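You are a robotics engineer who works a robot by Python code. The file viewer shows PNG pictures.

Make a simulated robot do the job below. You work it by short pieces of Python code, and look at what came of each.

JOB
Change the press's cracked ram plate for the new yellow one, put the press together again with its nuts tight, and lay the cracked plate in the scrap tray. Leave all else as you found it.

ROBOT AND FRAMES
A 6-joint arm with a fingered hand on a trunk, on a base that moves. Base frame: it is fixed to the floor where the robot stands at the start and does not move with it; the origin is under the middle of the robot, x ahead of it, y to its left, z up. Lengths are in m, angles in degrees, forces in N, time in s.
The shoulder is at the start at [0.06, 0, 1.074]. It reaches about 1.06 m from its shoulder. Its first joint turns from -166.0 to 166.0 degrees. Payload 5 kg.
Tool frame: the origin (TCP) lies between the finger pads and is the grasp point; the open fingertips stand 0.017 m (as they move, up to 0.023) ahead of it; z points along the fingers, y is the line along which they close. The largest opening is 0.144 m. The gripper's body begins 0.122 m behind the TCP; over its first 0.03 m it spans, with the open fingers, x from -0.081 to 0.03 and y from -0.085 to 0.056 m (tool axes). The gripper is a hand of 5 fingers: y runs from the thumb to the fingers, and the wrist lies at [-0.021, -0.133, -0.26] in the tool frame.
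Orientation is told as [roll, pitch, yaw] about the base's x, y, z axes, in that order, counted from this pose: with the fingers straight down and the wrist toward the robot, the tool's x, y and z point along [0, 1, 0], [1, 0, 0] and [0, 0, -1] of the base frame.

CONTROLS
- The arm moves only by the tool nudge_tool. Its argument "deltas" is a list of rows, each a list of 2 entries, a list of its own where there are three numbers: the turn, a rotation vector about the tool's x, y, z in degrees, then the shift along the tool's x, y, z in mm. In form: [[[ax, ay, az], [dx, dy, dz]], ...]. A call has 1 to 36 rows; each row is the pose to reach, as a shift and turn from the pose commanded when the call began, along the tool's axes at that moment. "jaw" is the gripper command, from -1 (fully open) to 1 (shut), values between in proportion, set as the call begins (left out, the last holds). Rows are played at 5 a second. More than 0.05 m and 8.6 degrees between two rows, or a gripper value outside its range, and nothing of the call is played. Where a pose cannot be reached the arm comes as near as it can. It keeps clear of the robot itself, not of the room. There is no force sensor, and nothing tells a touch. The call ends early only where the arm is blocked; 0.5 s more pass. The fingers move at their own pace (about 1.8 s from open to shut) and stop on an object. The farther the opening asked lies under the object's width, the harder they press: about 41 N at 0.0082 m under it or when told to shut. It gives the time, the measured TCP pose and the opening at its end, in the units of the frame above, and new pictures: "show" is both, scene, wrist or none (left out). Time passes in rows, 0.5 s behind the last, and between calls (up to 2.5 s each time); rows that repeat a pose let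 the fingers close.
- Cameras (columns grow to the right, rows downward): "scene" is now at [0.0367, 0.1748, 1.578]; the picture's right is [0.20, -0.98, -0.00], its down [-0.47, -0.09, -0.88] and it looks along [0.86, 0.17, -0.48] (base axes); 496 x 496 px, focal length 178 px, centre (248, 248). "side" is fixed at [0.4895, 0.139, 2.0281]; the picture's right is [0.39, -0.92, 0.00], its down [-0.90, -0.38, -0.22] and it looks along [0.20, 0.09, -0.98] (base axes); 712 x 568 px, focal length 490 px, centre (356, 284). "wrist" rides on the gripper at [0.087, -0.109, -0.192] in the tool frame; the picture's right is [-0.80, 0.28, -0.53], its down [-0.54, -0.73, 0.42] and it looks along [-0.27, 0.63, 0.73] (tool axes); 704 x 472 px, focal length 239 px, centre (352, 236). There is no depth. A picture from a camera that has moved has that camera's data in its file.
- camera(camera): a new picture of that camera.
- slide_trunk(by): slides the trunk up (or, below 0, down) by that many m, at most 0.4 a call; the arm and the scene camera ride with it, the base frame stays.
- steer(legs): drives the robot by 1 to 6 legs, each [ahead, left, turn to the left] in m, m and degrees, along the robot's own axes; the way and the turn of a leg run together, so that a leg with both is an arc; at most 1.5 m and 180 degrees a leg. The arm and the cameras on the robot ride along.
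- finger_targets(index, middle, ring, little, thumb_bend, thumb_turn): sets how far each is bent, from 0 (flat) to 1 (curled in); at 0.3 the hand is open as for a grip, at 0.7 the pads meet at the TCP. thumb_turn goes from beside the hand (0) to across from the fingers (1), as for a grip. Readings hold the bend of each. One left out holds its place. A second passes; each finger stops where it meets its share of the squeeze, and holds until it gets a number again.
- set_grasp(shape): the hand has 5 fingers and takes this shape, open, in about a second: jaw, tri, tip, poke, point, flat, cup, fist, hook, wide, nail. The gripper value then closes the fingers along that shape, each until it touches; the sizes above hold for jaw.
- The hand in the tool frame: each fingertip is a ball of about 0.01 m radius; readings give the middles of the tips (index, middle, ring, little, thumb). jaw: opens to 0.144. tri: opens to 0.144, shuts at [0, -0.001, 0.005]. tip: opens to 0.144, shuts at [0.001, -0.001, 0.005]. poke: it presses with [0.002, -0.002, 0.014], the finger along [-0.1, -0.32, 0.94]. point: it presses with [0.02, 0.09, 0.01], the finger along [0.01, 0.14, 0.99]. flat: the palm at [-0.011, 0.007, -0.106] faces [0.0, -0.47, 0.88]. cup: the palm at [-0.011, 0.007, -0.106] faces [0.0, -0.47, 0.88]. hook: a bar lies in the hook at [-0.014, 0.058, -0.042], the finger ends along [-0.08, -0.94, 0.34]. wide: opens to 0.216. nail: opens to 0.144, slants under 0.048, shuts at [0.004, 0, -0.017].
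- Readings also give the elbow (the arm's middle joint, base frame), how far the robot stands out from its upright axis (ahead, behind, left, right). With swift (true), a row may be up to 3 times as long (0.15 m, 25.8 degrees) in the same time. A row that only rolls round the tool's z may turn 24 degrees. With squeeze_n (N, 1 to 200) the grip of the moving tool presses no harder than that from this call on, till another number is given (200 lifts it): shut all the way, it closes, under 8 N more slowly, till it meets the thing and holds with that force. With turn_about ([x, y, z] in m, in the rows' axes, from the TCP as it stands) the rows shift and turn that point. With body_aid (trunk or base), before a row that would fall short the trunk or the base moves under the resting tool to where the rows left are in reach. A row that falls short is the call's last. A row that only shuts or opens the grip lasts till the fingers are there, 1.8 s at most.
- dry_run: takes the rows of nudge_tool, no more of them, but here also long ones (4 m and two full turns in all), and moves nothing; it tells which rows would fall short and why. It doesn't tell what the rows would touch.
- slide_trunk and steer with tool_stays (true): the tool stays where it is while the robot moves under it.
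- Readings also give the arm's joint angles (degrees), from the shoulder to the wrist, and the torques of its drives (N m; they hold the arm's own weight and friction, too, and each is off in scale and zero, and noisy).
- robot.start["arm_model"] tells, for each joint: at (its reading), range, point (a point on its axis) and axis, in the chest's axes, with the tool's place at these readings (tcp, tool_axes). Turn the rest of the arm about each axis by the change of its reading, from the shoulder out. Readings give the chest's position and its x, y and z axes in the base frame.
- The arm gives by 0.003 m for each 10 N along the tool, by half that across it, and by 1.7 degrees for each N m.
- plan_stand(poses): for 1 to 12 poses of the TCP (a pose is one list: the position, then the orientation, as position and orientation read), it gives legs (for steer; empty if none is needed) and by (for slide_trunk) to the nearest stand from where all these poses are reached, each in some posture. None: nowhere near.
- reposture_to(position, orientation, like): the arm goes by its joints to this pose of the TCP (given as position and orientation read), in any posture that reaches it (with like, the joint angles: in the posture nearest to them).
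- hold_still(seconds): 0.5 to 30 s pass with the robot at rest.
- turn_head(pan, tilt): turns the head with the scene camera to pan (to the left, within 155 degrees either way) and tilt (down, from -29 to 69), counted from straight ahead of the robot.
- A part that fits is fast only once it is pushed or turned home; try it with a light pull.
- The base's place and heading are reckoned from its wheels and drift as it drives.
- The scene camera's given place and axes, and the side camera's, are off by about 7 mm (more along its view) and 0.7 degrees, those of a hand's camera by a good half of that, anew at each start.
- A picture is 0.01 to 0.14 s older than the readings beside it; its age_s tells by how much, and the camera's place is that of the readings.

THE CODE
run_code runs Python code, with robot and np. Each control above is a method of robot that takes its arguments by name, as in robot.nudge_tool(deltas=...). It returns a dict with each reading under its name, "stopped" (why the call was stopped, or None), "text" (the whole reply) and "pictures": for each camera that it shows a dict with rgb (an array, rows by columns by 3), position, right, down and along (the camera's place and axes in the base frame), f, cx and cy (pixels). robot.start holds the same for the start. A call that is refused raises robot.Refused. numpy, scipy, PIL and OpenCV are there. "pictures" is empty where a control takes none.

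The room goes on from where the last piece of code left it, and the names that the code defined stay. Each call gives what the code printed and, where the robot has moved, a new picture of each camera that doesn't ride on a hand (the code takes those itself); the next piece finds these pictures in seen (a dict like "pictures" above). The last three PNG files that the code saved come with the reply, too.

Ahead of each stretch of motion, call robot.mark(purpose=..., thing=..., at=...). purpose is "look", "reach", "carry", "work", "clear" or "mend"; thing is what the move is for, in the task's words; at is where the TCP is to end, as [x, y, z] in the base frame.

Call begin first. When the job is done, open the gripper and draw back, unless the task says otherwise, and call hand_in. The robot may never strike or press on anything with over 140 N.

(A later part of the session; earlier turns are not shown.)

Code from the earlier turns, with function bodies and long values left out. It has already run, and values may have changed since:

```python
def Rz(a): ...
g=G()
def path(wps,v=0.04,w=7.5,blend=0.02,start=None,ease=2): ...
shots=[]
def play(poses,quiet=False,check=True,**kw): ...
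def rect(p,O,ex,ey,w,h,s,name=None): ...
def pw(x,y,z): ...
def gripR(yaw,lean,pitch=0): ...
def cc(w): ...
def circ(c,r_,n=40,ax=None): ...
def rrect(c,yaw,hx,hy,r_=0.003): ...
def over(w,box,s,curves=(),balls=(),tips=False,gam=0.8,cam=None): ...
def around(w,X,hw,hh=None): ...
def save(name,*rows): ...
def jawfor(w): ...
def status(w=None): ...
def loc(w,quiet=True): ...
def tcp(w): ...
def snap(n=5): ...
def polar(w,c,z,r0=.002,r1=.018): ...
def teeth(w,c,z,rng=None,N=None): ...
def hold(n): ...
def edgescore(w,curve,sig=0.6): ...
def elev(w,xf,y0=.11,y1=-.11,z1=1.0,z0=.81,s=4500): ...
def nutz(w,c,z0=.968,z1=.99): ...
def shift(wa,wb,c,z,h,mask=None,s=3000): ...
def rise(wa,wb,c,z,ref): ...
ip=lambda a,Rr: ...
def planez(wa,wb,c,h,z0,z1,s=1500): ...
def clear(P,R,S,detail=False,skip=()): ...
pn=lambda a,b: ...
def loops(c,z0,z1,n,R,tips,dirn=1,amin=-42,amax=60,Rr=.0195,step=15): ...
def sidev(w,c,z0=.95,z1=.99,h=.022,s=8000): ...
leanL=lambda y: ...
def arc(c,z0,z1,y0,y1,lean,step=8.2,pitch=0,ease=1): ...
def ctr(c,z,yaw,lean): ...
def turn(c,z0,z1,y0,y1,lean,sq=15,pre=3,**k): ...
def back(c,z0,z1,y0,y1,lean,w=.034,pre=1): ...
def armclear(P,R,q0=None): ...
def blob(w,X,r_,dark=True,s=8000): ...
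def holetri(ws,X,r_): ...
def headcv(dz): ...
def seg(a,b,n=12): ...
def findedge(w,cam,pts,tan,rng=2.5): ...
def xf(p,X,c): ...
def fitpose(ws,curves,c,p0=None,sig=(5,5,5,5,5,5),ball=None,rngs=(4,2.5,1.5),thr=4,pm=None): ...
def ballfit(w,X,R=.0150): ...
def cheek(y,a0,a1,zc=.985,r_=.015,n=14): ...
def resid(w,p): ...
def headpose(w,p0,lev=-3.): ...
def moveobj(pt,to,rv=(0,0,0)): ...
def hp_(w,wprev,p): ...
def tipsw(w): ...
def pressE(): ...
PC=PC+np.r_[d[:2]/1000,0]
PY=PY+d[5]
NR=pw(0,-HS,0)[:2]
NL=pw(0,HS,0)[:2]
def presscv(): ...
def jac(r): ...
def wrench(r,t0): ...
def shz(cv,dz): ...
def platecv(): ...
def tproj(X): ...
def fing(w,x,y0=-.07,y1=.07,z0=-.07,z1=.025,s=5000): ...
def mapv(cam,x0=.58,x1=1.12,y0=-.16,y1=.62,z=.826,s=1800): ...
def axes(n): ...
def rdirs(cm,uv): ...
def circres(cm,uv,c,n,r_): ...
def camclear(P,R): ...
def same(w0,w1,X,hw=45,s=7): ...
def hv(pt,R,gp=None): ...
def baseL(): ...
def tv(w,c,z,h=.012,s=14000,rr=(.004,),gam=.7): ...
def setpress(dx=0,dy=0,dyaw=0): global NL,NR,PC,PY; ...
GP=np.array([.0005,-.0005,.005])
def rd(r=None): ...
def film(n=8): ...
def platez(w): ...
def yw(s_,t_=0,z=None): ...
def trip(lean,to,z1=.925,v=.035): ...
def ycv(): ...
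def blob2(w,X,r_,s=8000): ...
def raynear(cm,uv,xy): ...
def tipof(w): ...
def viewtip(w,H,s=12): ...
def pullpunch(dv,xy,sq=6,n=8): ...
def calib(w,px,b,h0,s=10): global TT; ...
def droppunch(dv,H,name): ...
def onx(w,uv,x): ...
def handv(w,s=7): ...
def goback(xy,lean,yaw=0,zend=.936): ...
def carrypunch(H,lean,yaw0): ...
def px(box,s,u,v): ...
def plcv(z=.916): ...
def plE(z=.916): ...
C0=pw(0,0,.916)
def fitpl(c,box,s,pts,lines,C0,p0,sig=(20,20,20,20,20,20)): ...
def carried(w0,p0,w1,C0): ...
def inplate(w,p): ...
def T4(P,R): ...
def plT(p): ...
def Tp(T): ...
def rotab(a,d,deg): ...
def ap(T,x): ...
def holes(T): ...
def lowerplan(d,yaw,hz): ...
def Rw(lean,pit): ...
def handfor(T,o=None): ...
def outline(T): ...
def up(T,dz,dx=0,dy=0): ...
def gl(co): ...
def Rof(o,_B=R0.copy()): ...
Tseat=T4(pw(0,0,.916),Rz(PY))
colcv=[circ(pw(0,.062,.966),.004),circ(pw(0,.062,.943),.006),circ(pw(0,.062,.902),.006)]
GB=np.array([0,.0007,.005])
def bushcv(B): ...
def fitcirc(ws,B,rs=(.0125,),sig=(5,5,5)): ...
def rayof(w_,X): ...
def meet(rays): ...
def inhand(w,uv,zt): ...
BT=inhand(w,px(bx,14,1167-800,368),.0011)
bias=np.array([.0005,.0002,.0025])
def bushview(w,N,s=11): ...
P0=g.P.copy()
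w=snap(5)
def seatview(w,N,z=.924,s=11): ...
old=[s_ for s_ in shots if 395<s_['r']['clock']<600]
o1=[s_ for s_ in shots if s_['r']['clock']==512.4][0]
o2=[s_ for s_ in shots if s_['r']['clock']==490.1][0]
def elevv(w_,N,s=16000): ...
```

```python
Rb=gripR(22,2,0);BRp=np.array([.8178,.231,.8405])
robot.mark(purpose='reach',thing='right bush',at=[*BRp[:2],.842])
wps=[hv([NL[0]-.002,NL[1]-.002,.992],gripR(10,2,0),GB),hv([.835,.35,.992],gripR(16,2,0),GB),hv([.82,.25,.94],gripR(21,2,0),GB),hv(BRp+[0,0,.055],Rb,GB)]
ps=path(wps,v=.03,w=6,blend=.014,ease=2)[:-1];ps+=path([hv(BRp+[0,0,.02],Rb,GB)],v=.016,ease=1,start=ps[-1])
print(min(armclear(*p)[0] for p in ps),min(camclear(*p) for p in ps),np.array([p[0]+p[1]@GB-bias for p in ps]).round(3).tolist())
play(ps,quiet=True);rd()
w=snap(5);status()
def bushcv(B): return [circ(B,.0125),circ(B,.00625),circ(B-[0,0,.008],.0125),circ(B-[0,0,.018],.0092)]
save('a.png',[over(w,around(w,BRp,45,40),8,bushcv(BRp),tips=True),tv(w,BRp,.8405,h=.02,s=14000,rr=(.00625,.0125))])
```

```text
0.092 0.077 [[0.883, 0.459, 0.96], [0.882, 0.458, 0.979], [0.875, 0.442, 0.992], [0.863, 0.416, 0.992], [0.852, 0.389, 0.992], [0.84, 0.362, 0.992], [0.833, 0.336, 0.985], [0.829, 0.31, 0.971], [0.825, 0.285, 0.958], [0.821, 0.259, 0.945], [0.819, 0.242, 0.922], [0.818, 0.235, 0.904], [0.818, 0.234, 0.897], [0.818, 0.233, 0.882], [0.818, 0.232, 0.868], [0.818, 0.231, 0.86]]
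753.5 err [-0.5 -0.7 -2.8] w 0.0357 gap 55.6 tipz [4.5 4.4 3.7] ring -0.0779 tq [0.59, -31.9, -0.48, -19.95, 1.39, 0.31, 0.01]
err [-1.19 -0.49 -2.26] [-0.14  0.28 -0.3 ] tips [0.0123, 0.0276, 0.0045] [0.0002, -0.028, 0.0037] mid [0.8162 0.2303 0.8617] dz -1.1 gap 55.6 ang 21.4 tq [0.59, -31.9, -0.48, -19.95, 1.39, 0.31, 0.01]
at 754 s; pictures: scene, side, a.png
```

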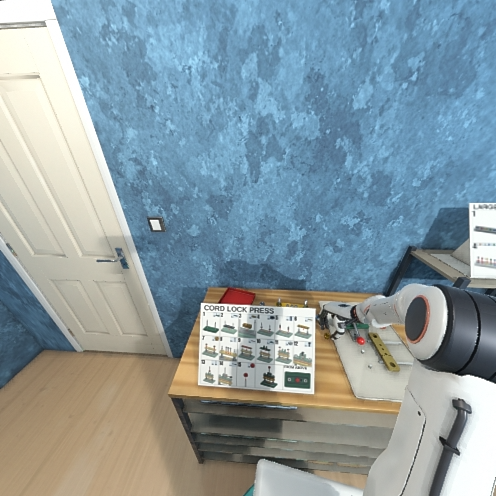

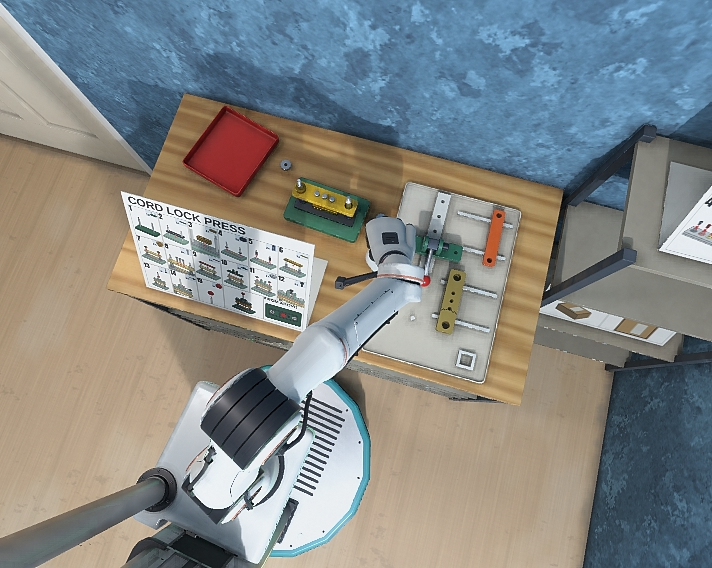

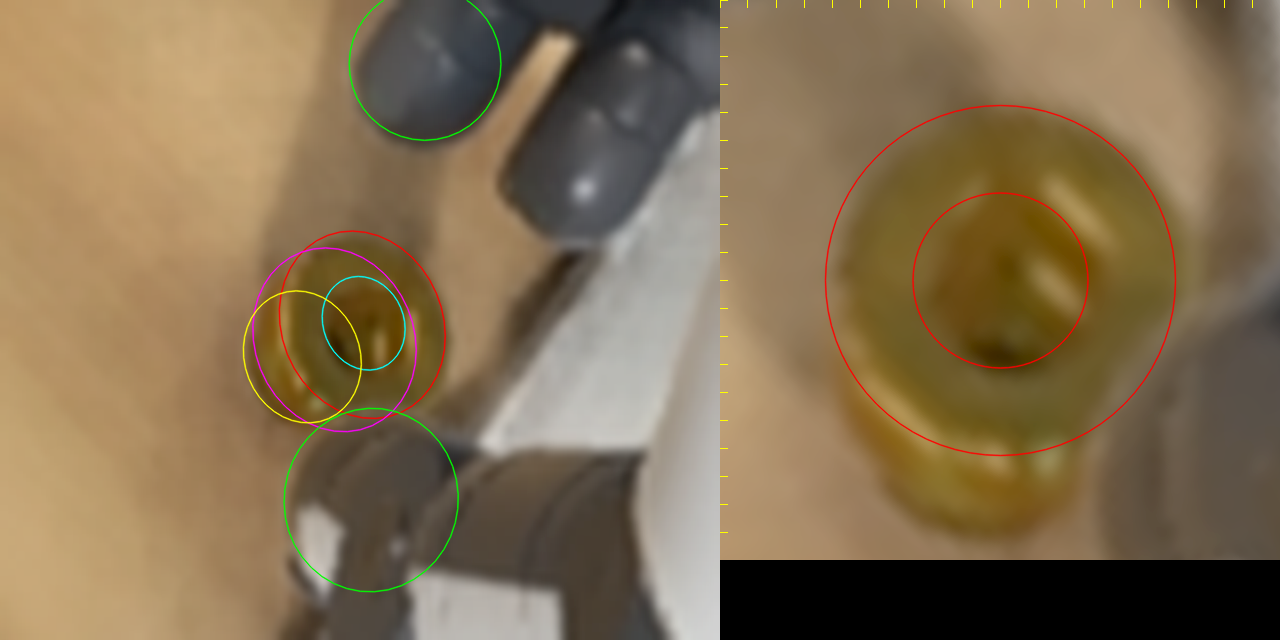

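```python
BRp=np.array([.818,.2299,.8405])
Pt,Rt=tcp(w);d_=BRp-[0,0,.0038]-(Pt+Rt@GB);print(d_)
d_+=[-.0006,-.0002,.0006]
P0=g.P.copy()
play(path([(P0+d_*[1,1,.35],g.R),(P0+d_,g.R)],v=.009,blend=.004,ease=1),jaw=jawfor(.030),quiet=True);rd()
w=snap(3);Pt,Rt=tcp(w);e_=(BRp-[0,0,.004]-Pt)@Rt-GB;print((e_*1000).round(1))
assert np.abs(e_).max()<.003
P0=g.P+g.R@(e_*.7)
play([(P0,g.R)]*6,jaw=jawfor(.010),squeeze_n=7.5,quiet=True);rd()
w=snap(3);Pt,Rt=tcp(w);print(((BRp-Pt)@Rt*1000).round(1))
save('a.png',over(w,around(w,BRp,40,35),10,bushcv(BRp),tips=True))
```

```text
[ 0.0009 -0.0008 -0.024 ]
754.8 err [-0.5 -0.7 -0.1] w 0.0263 gap 50.5 tipz [6.3 5.7 5.7] ring -0.079 tq [2.04, -32.19, -0.18, -19.58, 1.18, 0.54, 0.08]
[-1.6 -1.1  1.4]
756.5 err [-1.2  0.5 -1.7] w 0.0163 gap 37.9 tipz [6.1 4.4 3.8] ring -0.0911 tq [0.95, -31.52, -0.26, -19.4, 1.19, 0.53, -0.11]
[-0.  1.  1.]
at 756 s; pictures: scene, side, a.png
```

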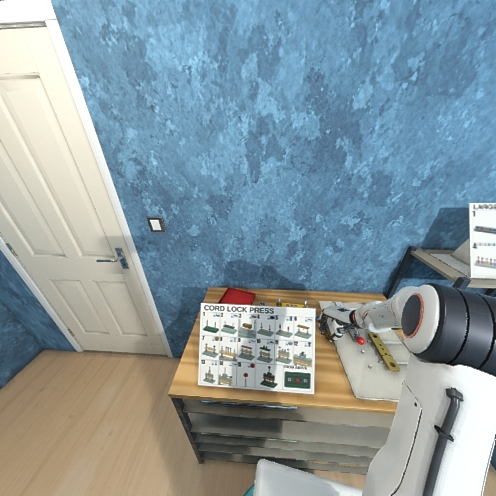

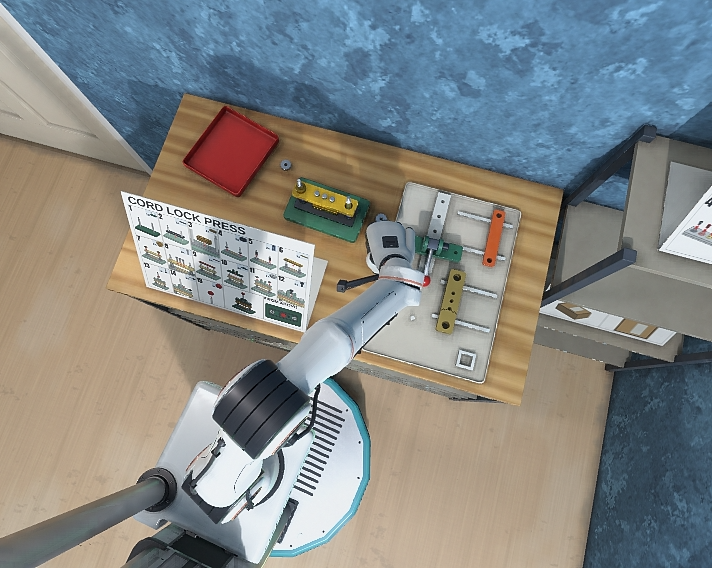

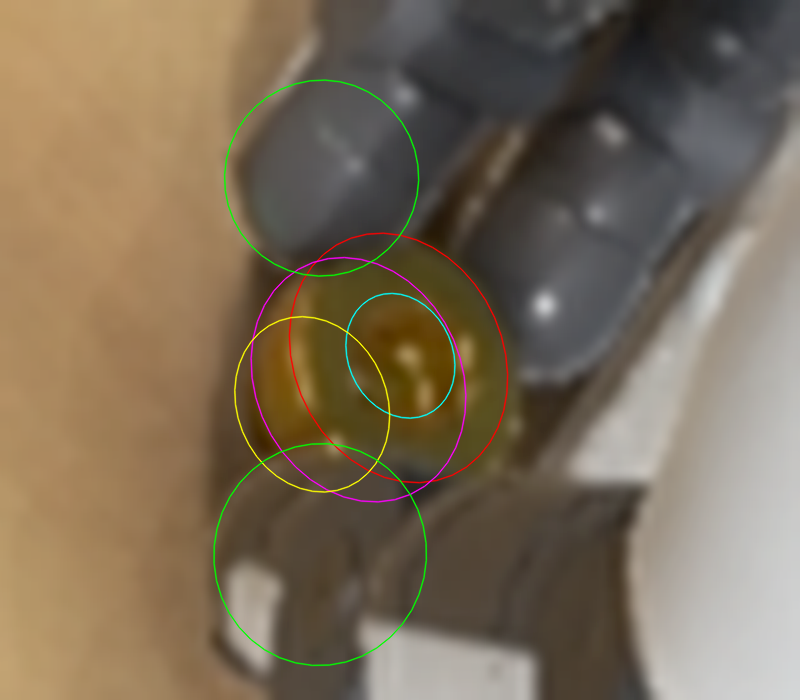

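```python
robot.mark(purpose='carry',thing='right bush',at=[*NR,.935])
Rc=gripR(10,2,0);BAX=Rb.T@[0,0,1.]
wps=[hv([.819,.231,.89],Rb,BT),hv([.845,.27,.985],gripR(17,2,0),BT),hv([NR[0]-.005,NR[1]-.008,1.008],Rc,BT),hv([*NR,1.0],Rc,BT)]
ps=path(wps,v=.026,w=6,blend=.016,ease=3)[:-1];ps+=path([hv([*NR,.989],Rc,BT)],v=.007,ease=1,start=ps[-1])
print(min(armclear(*p)[0] for p in ps),min(camclear(*p) for p in ps),np.array([p[0]+p[1]@BT-bias for p in ps]).round(3).tolist())
play(ps,quiet=True);rd()
w=snap(5);save('a.png',bushview(w,NR))
```

```text
0.125 0.073 [[0.818, 0.228, 0.846], [0.818, 0.229, 0.858], [0.819, 0.23, 0.876], [0.822, 0.235, 0.899], [0.827, 0.244, 0.921], [0.833, 0.253, 0.943], [0.839, 0.262, 0.964], [0.847, 0.272, 0.983], [0.859, 0.29, 0.993], [0.872, 0.309, 1.001], [0.881, 0.323, 1.005], [0.887, 0.331, 1.003], [0.888, 0.332, 1.0], [0.889, 0.333, 0.996], [0.889, 0.335, 0.991], [0.89, 0.335, 0.989]]
760.0 err [-0.6 -0.3 -1.3] w 0.0161 gap 37.9 tipz [6.1 4.4 3.8] ring -0.0928 tq [-0.3, -32.37, -0.2, -24.44, 0.92, -1.49, 0.05]
top-axis [ -0.2   0.4 989.3] bottom [ -0.2   0.4 971.3] err [-0.68  0.24 -2.22]
at 760 s; pictures: scene, side, a.png
```

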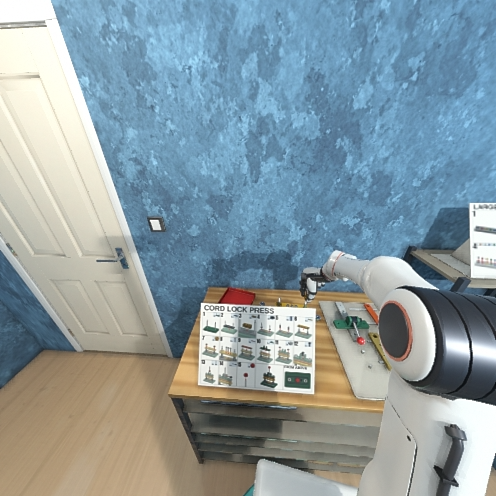

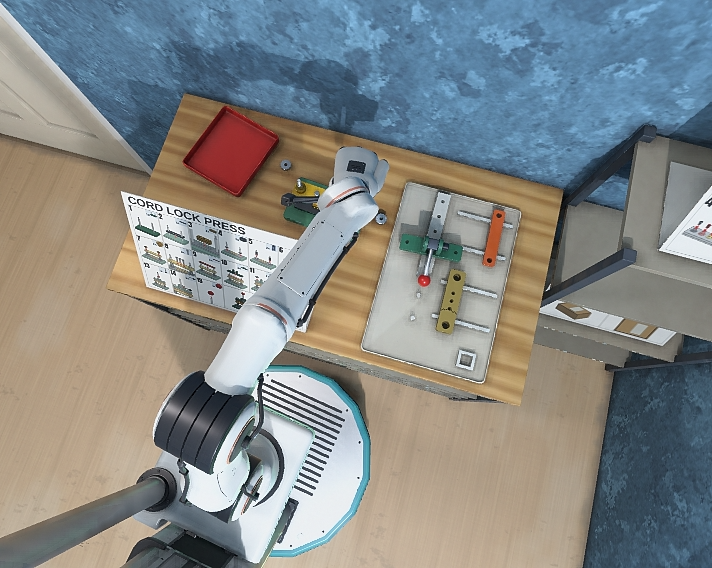

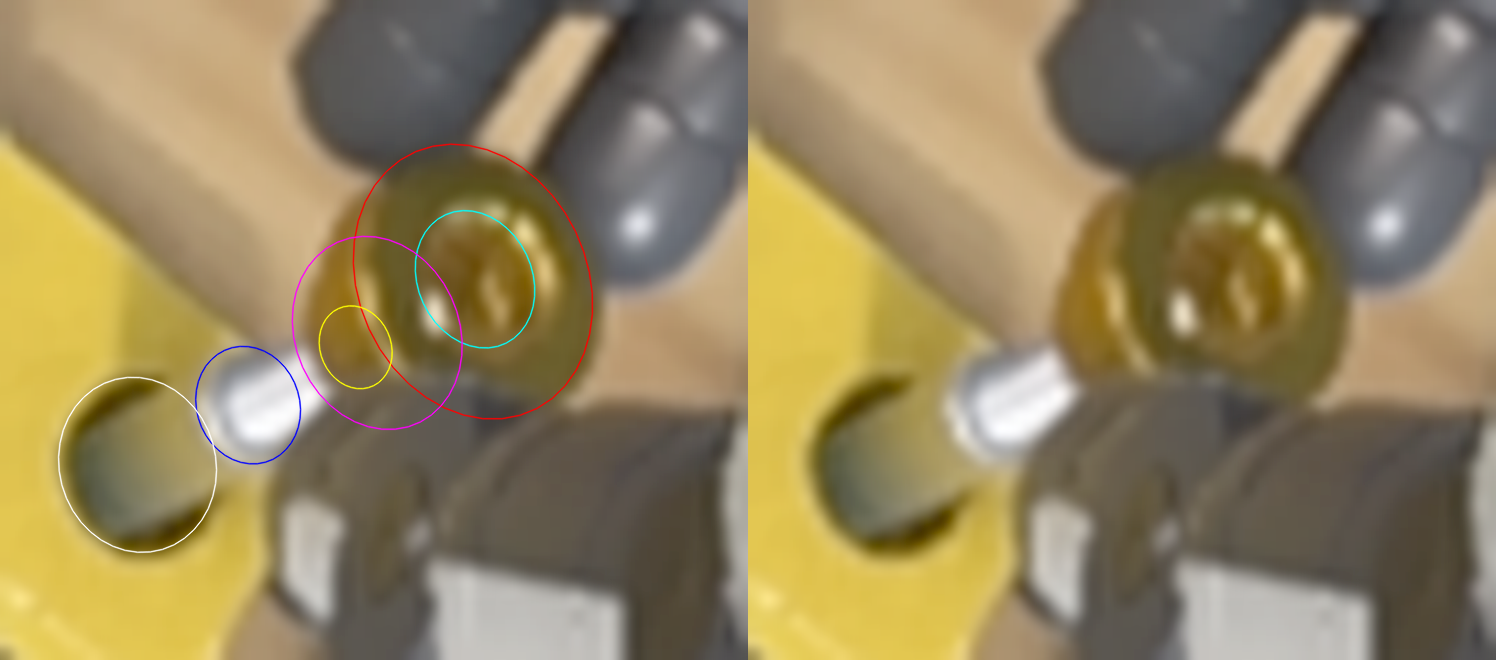

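```python
BT=inhand(w,px(around(w,tcp(w)[0]+tcp(w)[1]@BT-.018*np.array([0,0,1.]),34,30),11,486,278),.001);print(BT)
P0=g.P.copy();cor=np.array([.0002,.0003,0])
play([(P0+cor+[0,0,-d*.001],g.R) for d in (3,8,14,20,24,27,29.5,32.5,36)],quiet=True);rd()
w=snap(4);save('a.png',bushview(w,NR))
```

```text
[-0.0015  0.0009  0.001 ]
762.1 err [-1.1 -0.1 -2.1] w 0.0169 gap 37.9 tipz [5.6 4.8 3.8] ring -0.0928 tq [-0.35, -33.01, -0.64, -23.51, 1.04, -1.29, 0.02]
top-axis [  0.7   0.2 953.3] bottom [  0.6   0.2 935.3] err [-0.76  0.54 -2.29]
at 762 s; pictures: scene, side, a.png
```

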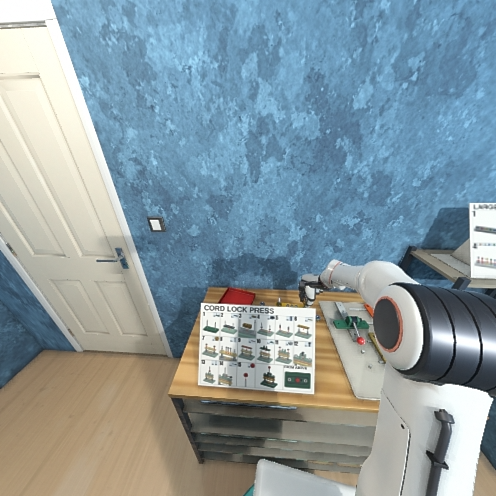

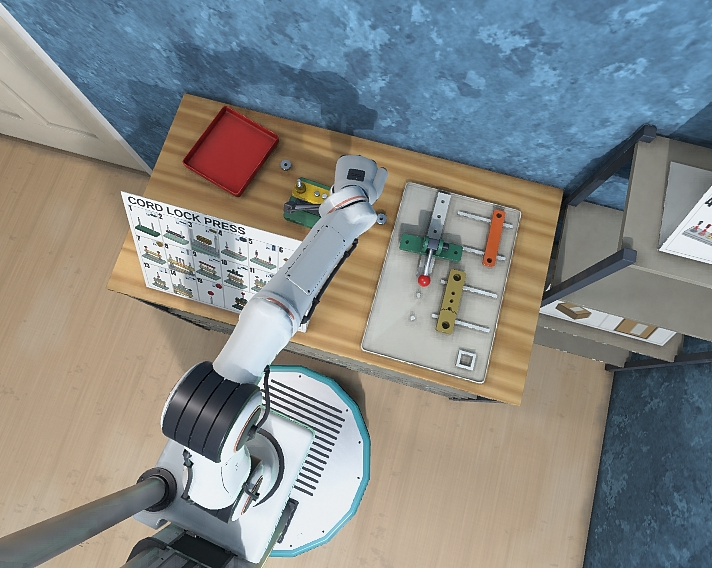

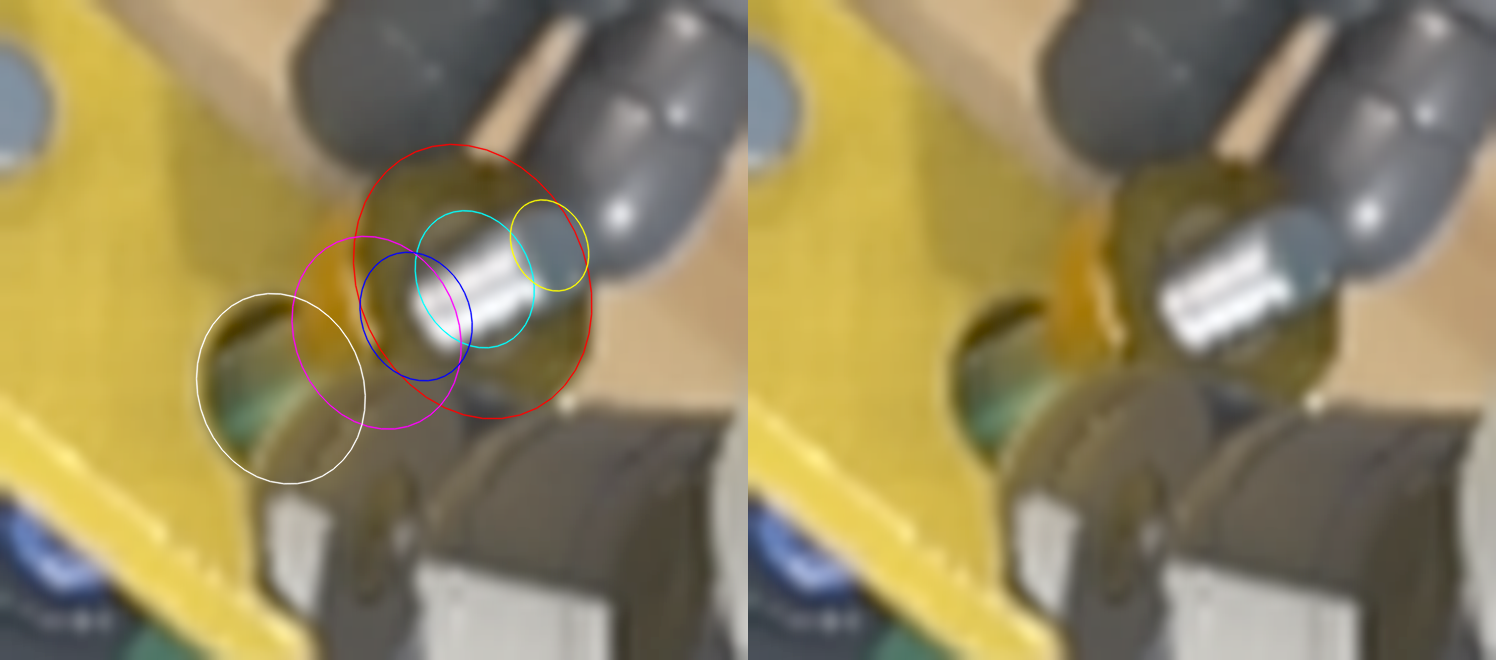

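```python
P0=g.P+[-.0004,-.0001,0]
play(path([(P0+[0,0,-.021],g.R)],v=.005,ease=1),quiet=True);rd()
robot.mark(purpose='clear',thing='right bush',at=[*NR,.96])
P0=g.P.copy()
play([(P0,g.R)]*2+path([(P0+[0,0,.03],g.R)],v=.014,ease=1),jaw=jawfor(.040),quiet=True);rd()
w=snap(6);Wr=w
o3=[s_ for s_ in shots if s_['r']['clock']==464.1][0]
save('a.png',[seatview(w,NR,s=9)[0],seatview(w,NL,s=9)[0],over(w,around(w,pw(0,0,.924),34,30),9,[circ(pw(0,s_,.924),.0068) for s_ in(-.02,0,.02)],gam=.7)])
save('b.png',[elevv(x_,NR) for x_ in (o3,w)]+[elevv(x_,NL) for x_ in (o3,w)])
```

```text
763.8 err [-1.2  0.7 -2.4] w 0.0168 gap 34.6 tipz [4.7 4.6 4.6] ring -0.0929 tq [-0.02, -32.88, -0.31, -23.63, 0.89, -1.37, -0.01]
766.5 err [-2.3  0.7 -4. ] w 0.0406 gap 61.3 tipz [5. 5. 4.] ring -0.0794 tq [0.98, -32.27, -0.28, -24.8, 0.79, -1.39, -0.02]
at 767 s; pictures: scene, side, a.png, b.png
```

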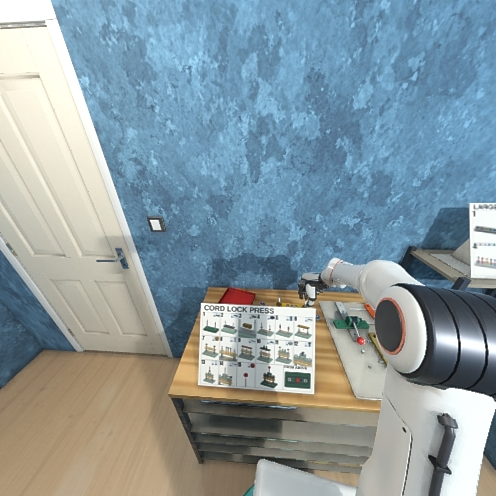

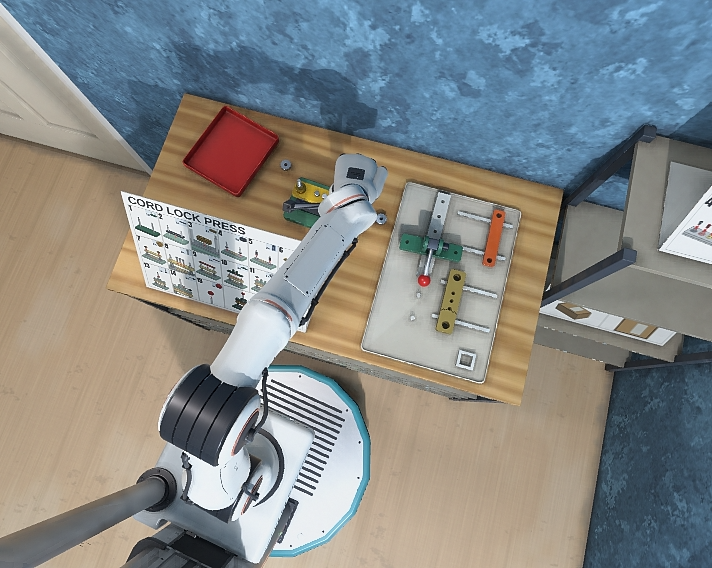

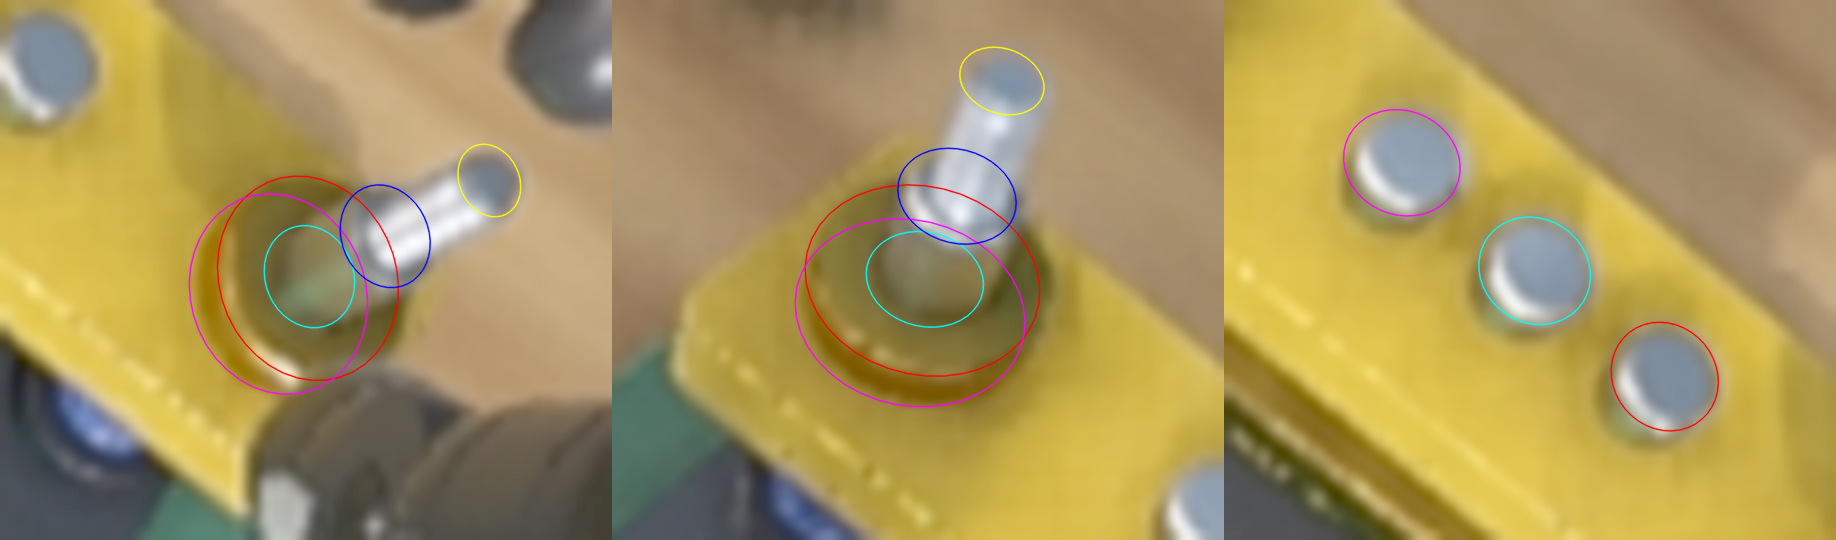

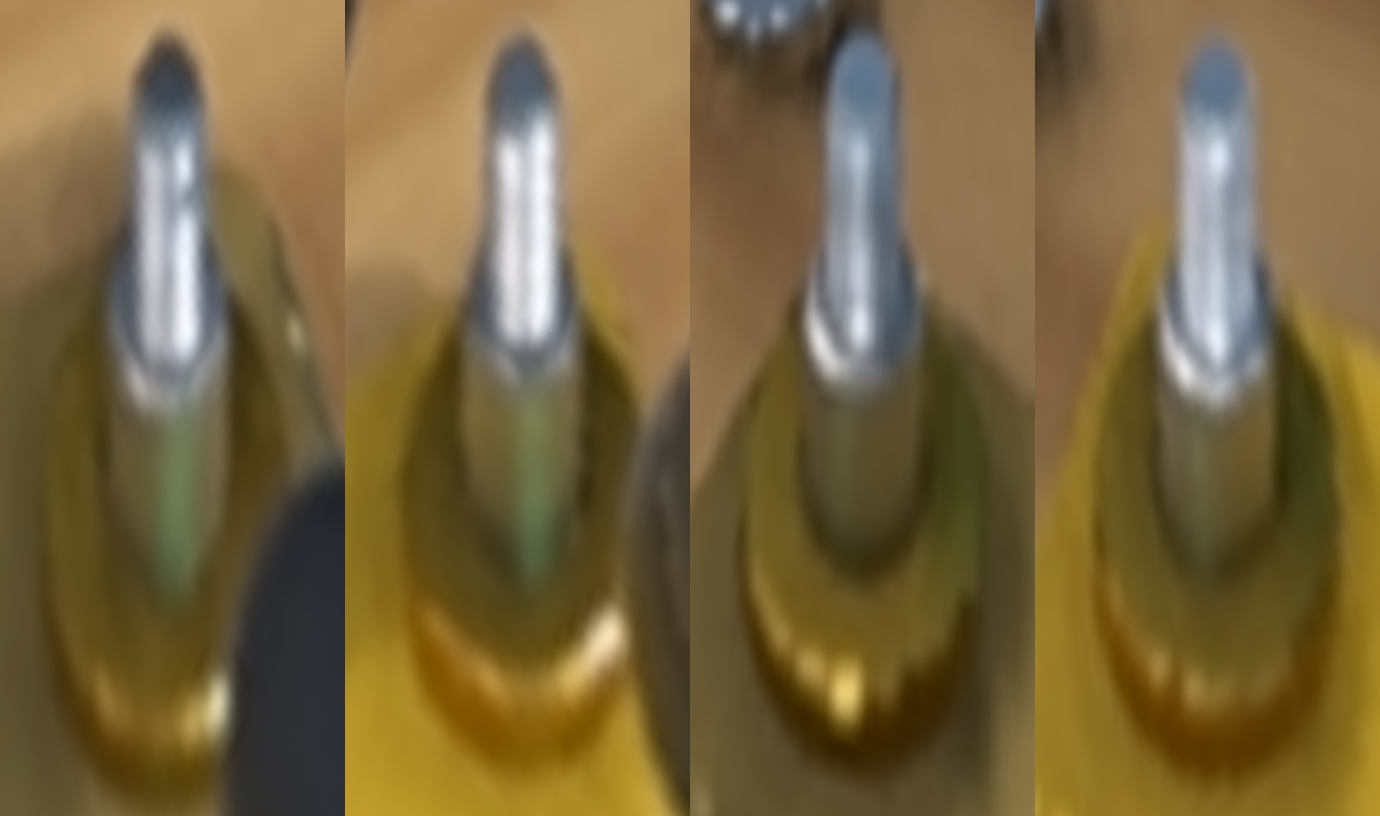

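```python
OC=np.array([.9835,-.030,.8418]);oy=7.7-90-PY
Ro=gripR(oy,-3,0)
robot.mark(purpose='reach',thing='orange plate',at=[*OC[:2],.842])
wps=[hv([NR[0]+.002,NR[1]-.004,.995],gripR(7,2,0),GP),hv([.93,.18,.985],gripR(-35,0,0),GP),hv([.98,-.015,.93],gripR(oy+4,-3,0),GP),hv([*OC[:2],.895],Ro,GP)]
ps=path(wps,v=.034,w=7.5,blend=.016,ease=2)[:-1];ps+=path([hv([*OC[:2],.862],Ro,GP)],v=.016,ease=1,start=ps[-1])
print(min(armclear(*p)[0] for p in ps),min(camclear(*p) for p in ps),np.array([p[0]+p[1]@GP-bias for p in ps]).round(3).tolist())
play(ps,quiet=True);rd()
w=snap(5);status()
def ocv(z=.916): return [rrect(pw(0,0,z),PY,.015,.076)]+[circ(pw(0,s_,z),.0065) for s_ in(.062,-.062)]
OE=[seg(pw(.015,.072,.916),pw(.015,-.02,.916),20),seg(pw(-.015,.072,.916),pw(-.015,-.01,.916),20),seg(pw(-.012,.076,.916),pw(.012,.076,.916)),circ(pw(0,.062,.916),.0065,20)]
p0=Tp(T4(OC,Rz(7.7-90)))
pO=fitpose([w],OE,C0,p0=p0,sig=(3,3,.3,.3,.3,3),rngs=(4,2,1.))[0];print((pO-p0).round(2));print(inplate(w,pO))
save('a.png',over(w,around(w,OC,110,80),6,[xf(pO,c_,C0) for c_ in ocv()],tips=True))
```

```text
0.111 0.099 [[0.89, 0.335, 0.97], [0.892, 0.33, 0.989], [0.898, 0.306, 0.993], [0.905, 0.279, 0.992], [0.912, 0.253, 0.99], [0.919, 0.226, 0.988], [0.925, 0.199, 0.986], [0.933, 0.17, 0.982], [0.941, 0.139, 0.973], [0.949, 0.107, 0.965], [0.957, 0.076, 0.956], [0.965, 0.045, 0.947], [0.973, 0.013, 0.938], [0.98, -0.015, 0.925], [0.982, -0.025, 0.906], [0.983, -0.026, 0.898], [0.983, -0.028, 0.884], [0.983, -0.029, 0.869], [0.984, -0.03, 0.862]]
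770.8 err [-2.4 -0.3 -2.4] w 0.0407 gap 61.3 tipz [5. 5. 4.] ring -0.0794 tq [0.11, -50.06, 0.07, -23.92, -1.83, -1.17, 0.08]
err [-2.57  0.33 -2.8 ] [-0.03  0.06 -0.23] tips [0.013, 0.0296, 0.005] [-0.0006, -0.0311, 0.004] mid [ 0.9806 -0.0296  0.8622] dz -1.0 gap 61.3 ang -85.3 tq [0.11, -50.06, 0.07, -23.92, -1.83, -1.17, 0.08]
[-0.25  4.46 -0.03  0.03  0.04  0.78]
[[ 33.9   9.6  19.3]
 [ 34.7 -16.5  20.7]
 [ -6.6 -34.4 106.2]
 [ -7.9 -49.4 115.2]
 [-27.   -2.9  21. ]]
at 771 s; pictures: scene, side, a.png
```

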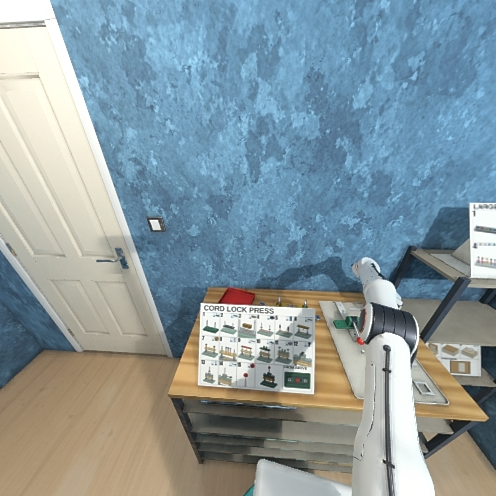

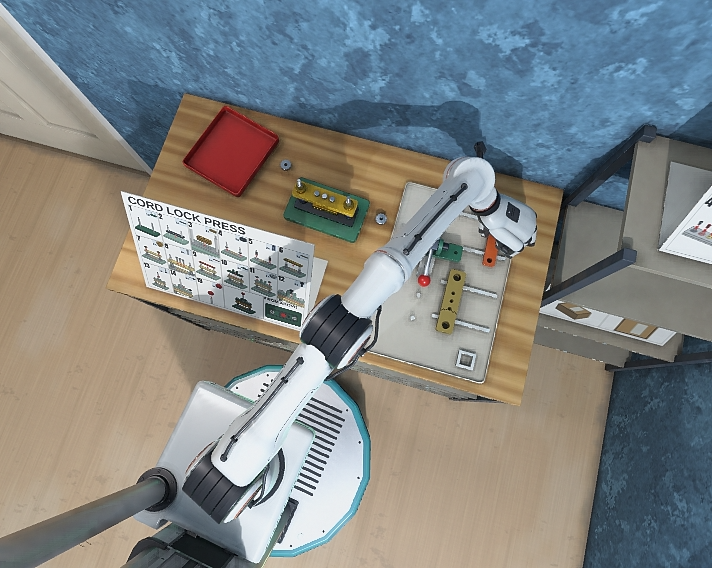

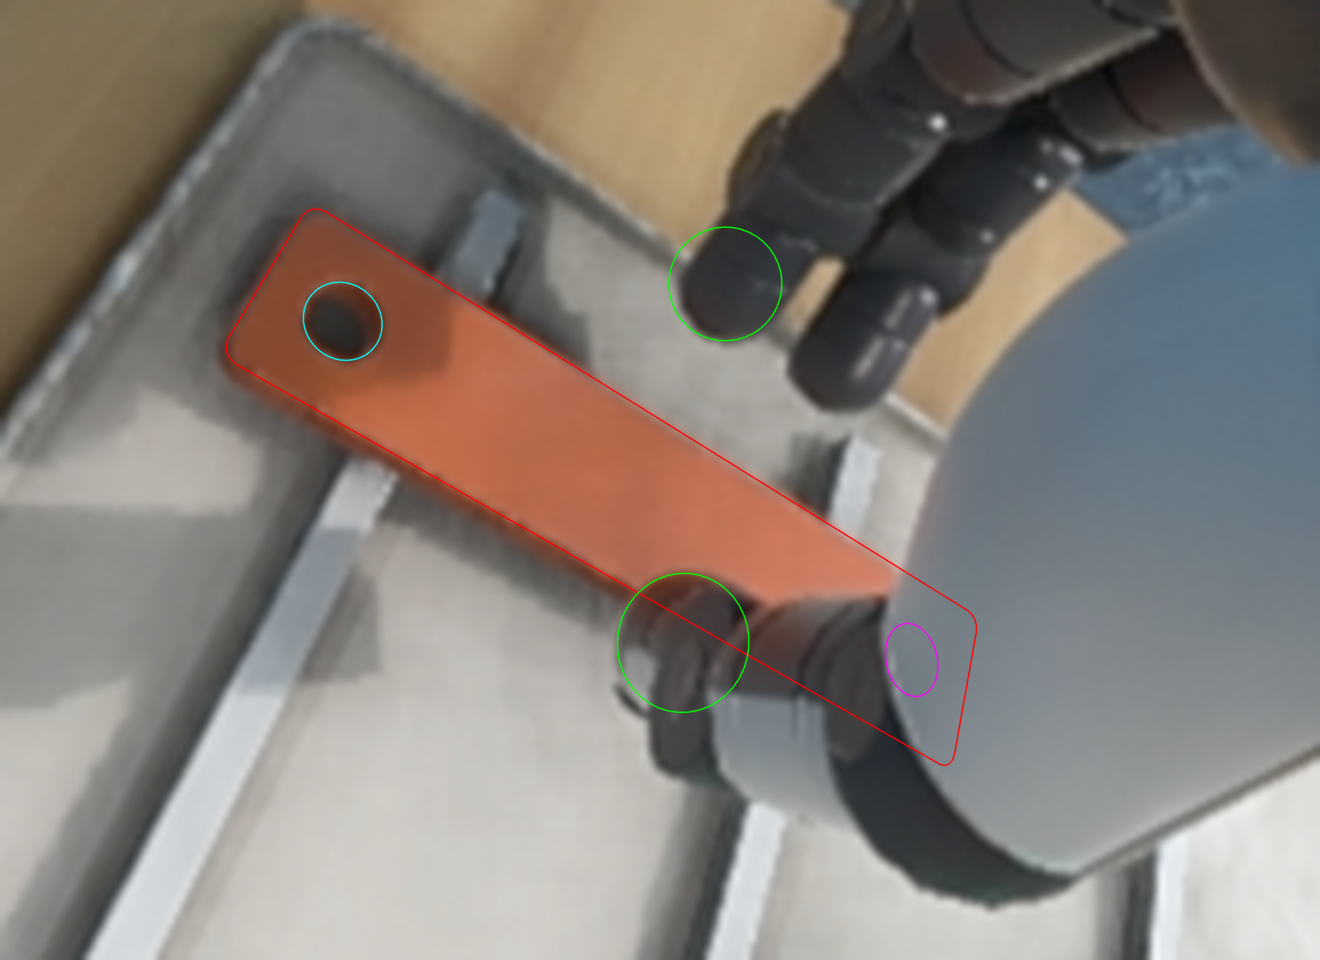

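```python
TO=plT(pO);oy=np.degrees(np.arctan2(TO[1,0],TO[0,0]))-PY;print(oy)
R2=gripR(oy,-3,-.8);d_=ap(TO,[0,.001,-.0042])-tipsw(w).mean(0);print(d_)
P2=g.P+g.R@GP-R2@GP+d_
play(path([(P2+[0,0,.014],R2),(P2,R2)],v=.009,blend=.004,ease=1),quiet=True);rd()
w=snap(2);t_=inplate(w,pO);print(t_)
assert -7<t_[[0,1,4],2].min() and t_[[0,1,4],2].max()<-1
play([(g.P,g.R)]*6,jaw=jawfor(.018),squeeze_n=18,quiet=True);rd()
w=snap(4);status()
pO=fitpose([w],OE,C0,p0=pO,sig=(3,3,.5,.5,1,3),rngs=(3,2,1.))[0];print(inplate(w,pO))
save('a.png',over(w,around(w,OC,110,80),6,[xf(pO,c_,C0) for c_ in ocv()],tips=True))
```

```text
-84.71386392985474
[ 0.0036  0.0042 -0.0247]
772.0 err [-1.6 -0.9 -1.9] w 0.0407 gap 61.3 tipz [5. 5. 4.] ring -0.0794 tq [0.29, -49.78, -0.85, -23.08, -1.75, -1.1, 0.1]
[[ 32.6  12.4  -5. ]
 [ 33.7 -13.7  -3.5]
 [ -8.  -32.   81.7]
 [ -9.3 -46.9  90.7]
 [-28.1  -1.   -3.9]]
773.9 err [-1.6 -0.7 -1.9] w 0.0289 gap 45.6 tipz [4.3 4.6 3.2] ring -0.0938 tq [1.28, -49.91, -0.95, -23.43, -2.05, -1.08, 0.05]
err [-3.95 -2.23 -2.61] [ 0.23  0.3  -0.16] tips [0.0122, 0.0237, 0.0043] [0.0007, -0.0219, 0.0032] mid [ 0.9837 -0.0292  0.8384] dz -0.8 gap 45.6 ang -86.0 tq [1.28, -49.91, -0.95, -23.43, -2.05, -1.08, 0.05]
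[[ 24.6  12.2  -4.5]
 [ 24.5 -12.4  -3.3]
 [ -5.9 -29.2  96.1]
 [ -7.3 -45.3 103.1]
 [-21.1   0.9  -3. ]]
at 774 s; pictures: scene, side, a.png
```

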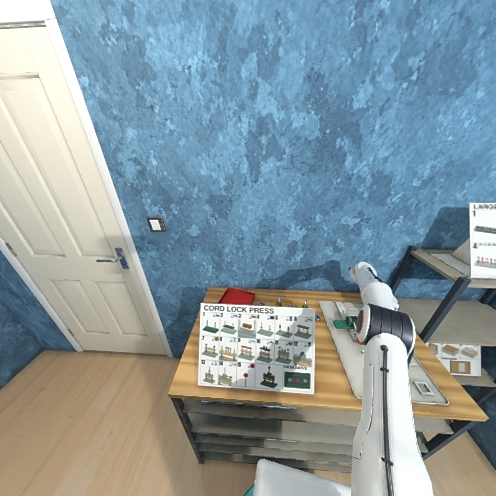

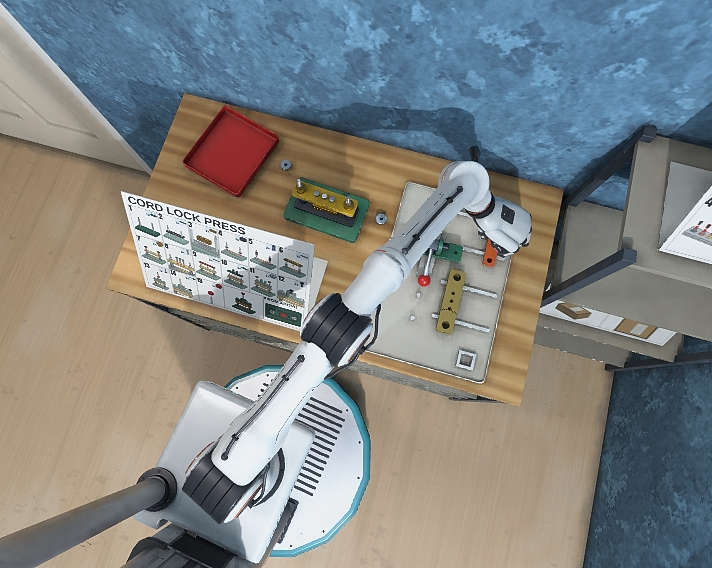

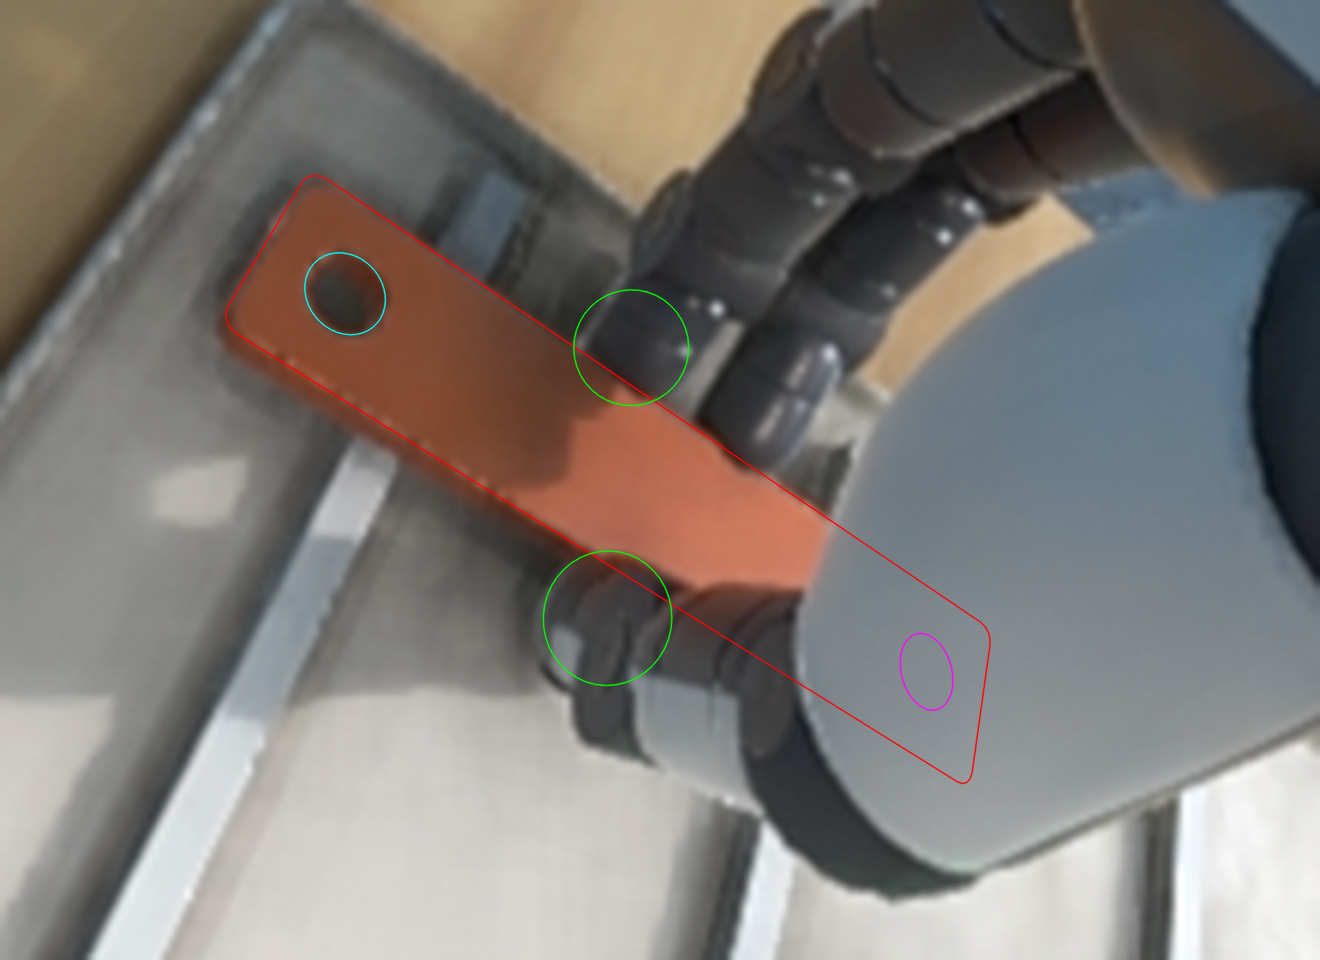

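```python
TO=plT(pO);REL=np.linalg.inv(T4(*tcp(w)))@TO;off=np.array([.0006,-.0002,.0023])
robot.mark(purpose='carry',thing='orange plate',at=[*PC[:2],.933])
wps=[handfor(up(TO,.06)),handfor(T4([.93,.19,.99],Rz(-35))),handfor(T4(pw(.001,-.012,1.0),Rz(PY-1))),handfor(up(Tseat,.076)),handfor(up(Tseat,.063))]
ps=path(wps[:4],v=.031,w=6.8,blend=.02,ease=3)[:-1];ps+=path(wps[4:],v=.008,ease=1,start=ps[-1])
print(min(armclear(*p)[0] for p in ps),min(camclear(*p) for p in ps),np.array([(T4(*p)@REL)[:3,3] for p in ps]).round(3).tolist())
play(ps,quiet=True);rd()
w=snap(6);status()
p1=Tp(T4(*tcp(w))@REL)
pO=fitpose([w],OE,C0,p0=p1,sig=(2,2,.7,1,2,2),rngs=(3,2,1.))[0];print(p1.round(2),pO.round(2));print(inplate(w,pO));print(holes(plT(pO)))
save('a.png',over(w,around(w,pw(0,0.02,.96),95,70),7,[xf(pO,c_,C0) for c_ in ocv()]+colcv[:2]+baseL(),tips=True))
```

```text
0.104 0.105 [[0.987, -0.026, 0.852], [0.986, -0.026, 0.867], [0.984, -0.027, 0.89], [0.98, -0.013, 0.91], [0.973, 0.014, 0.921], [0.967, 0.041, 0.932], [0.96, 0.069, 0.943], [0.953, 0.096, 0.954], [0.947, 0.124, 0.965], [0.94, 0.151, 0.977], [0.933, 0.178, 0.987], [0.927, 0.207, 0.993], [0.921, 0.236, 0.995], [0.914, 0.266, 0.996], [0.908, 0.295, 0.998], [0.902, 0.325, 0.999], [0.895, 0.354, 1.001], [0.891, 0.376, 1.001], [0.888, 0.39, 0.997], [0.888, 0.391, 0.995], [0.888, 0.394, 0.989], [0.887, 0.396, 0.984], [0.887, 0.397, 0.981]]
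779.6 err [-0.8 -0.4 -1.8] w 0.0291 gap 45.6 tipz [4.3 4.6 3.2] ring -0.0938 tq [0.54, -33.79, -0.33, -26.92, -0.07, -2.3, 0.1]
err [-0.59 -0.17 -1.67] [ 0.26  0.29 -0.2 ] tips [0.0122, 0.0237, 0.0043] [0.0007, -0.0219, 0.0032] mid [0.8881 0.3974 0.9762] dz -1.1 gap 45.6 ang -1.4 tq [0.54, -33.79, -0.33, -26.92, -0.07, -2.3, 0.1]
[ 0.   -0.36 63.63  0.26  0.29 -0.2 ] [-0.25 -0.98 63.49  0.31 -0.18 -0.81]
[[ 24.7  13.   -4.6]
 [ 24.9 -11.5  -3.4]
 [ -4.5 -28.6  96.3]
 [ -5.7 -44.7 103.3]
 [-20.8   1.3  -2.7]]
[[0.6, -0.9, 979.8], [0.7, -0.9, 965.8], [-1.1, -1.0, 979.2], [-1.1, -0.9, 965.2]]
at 780 s; pictures: scene, side, a.png
```

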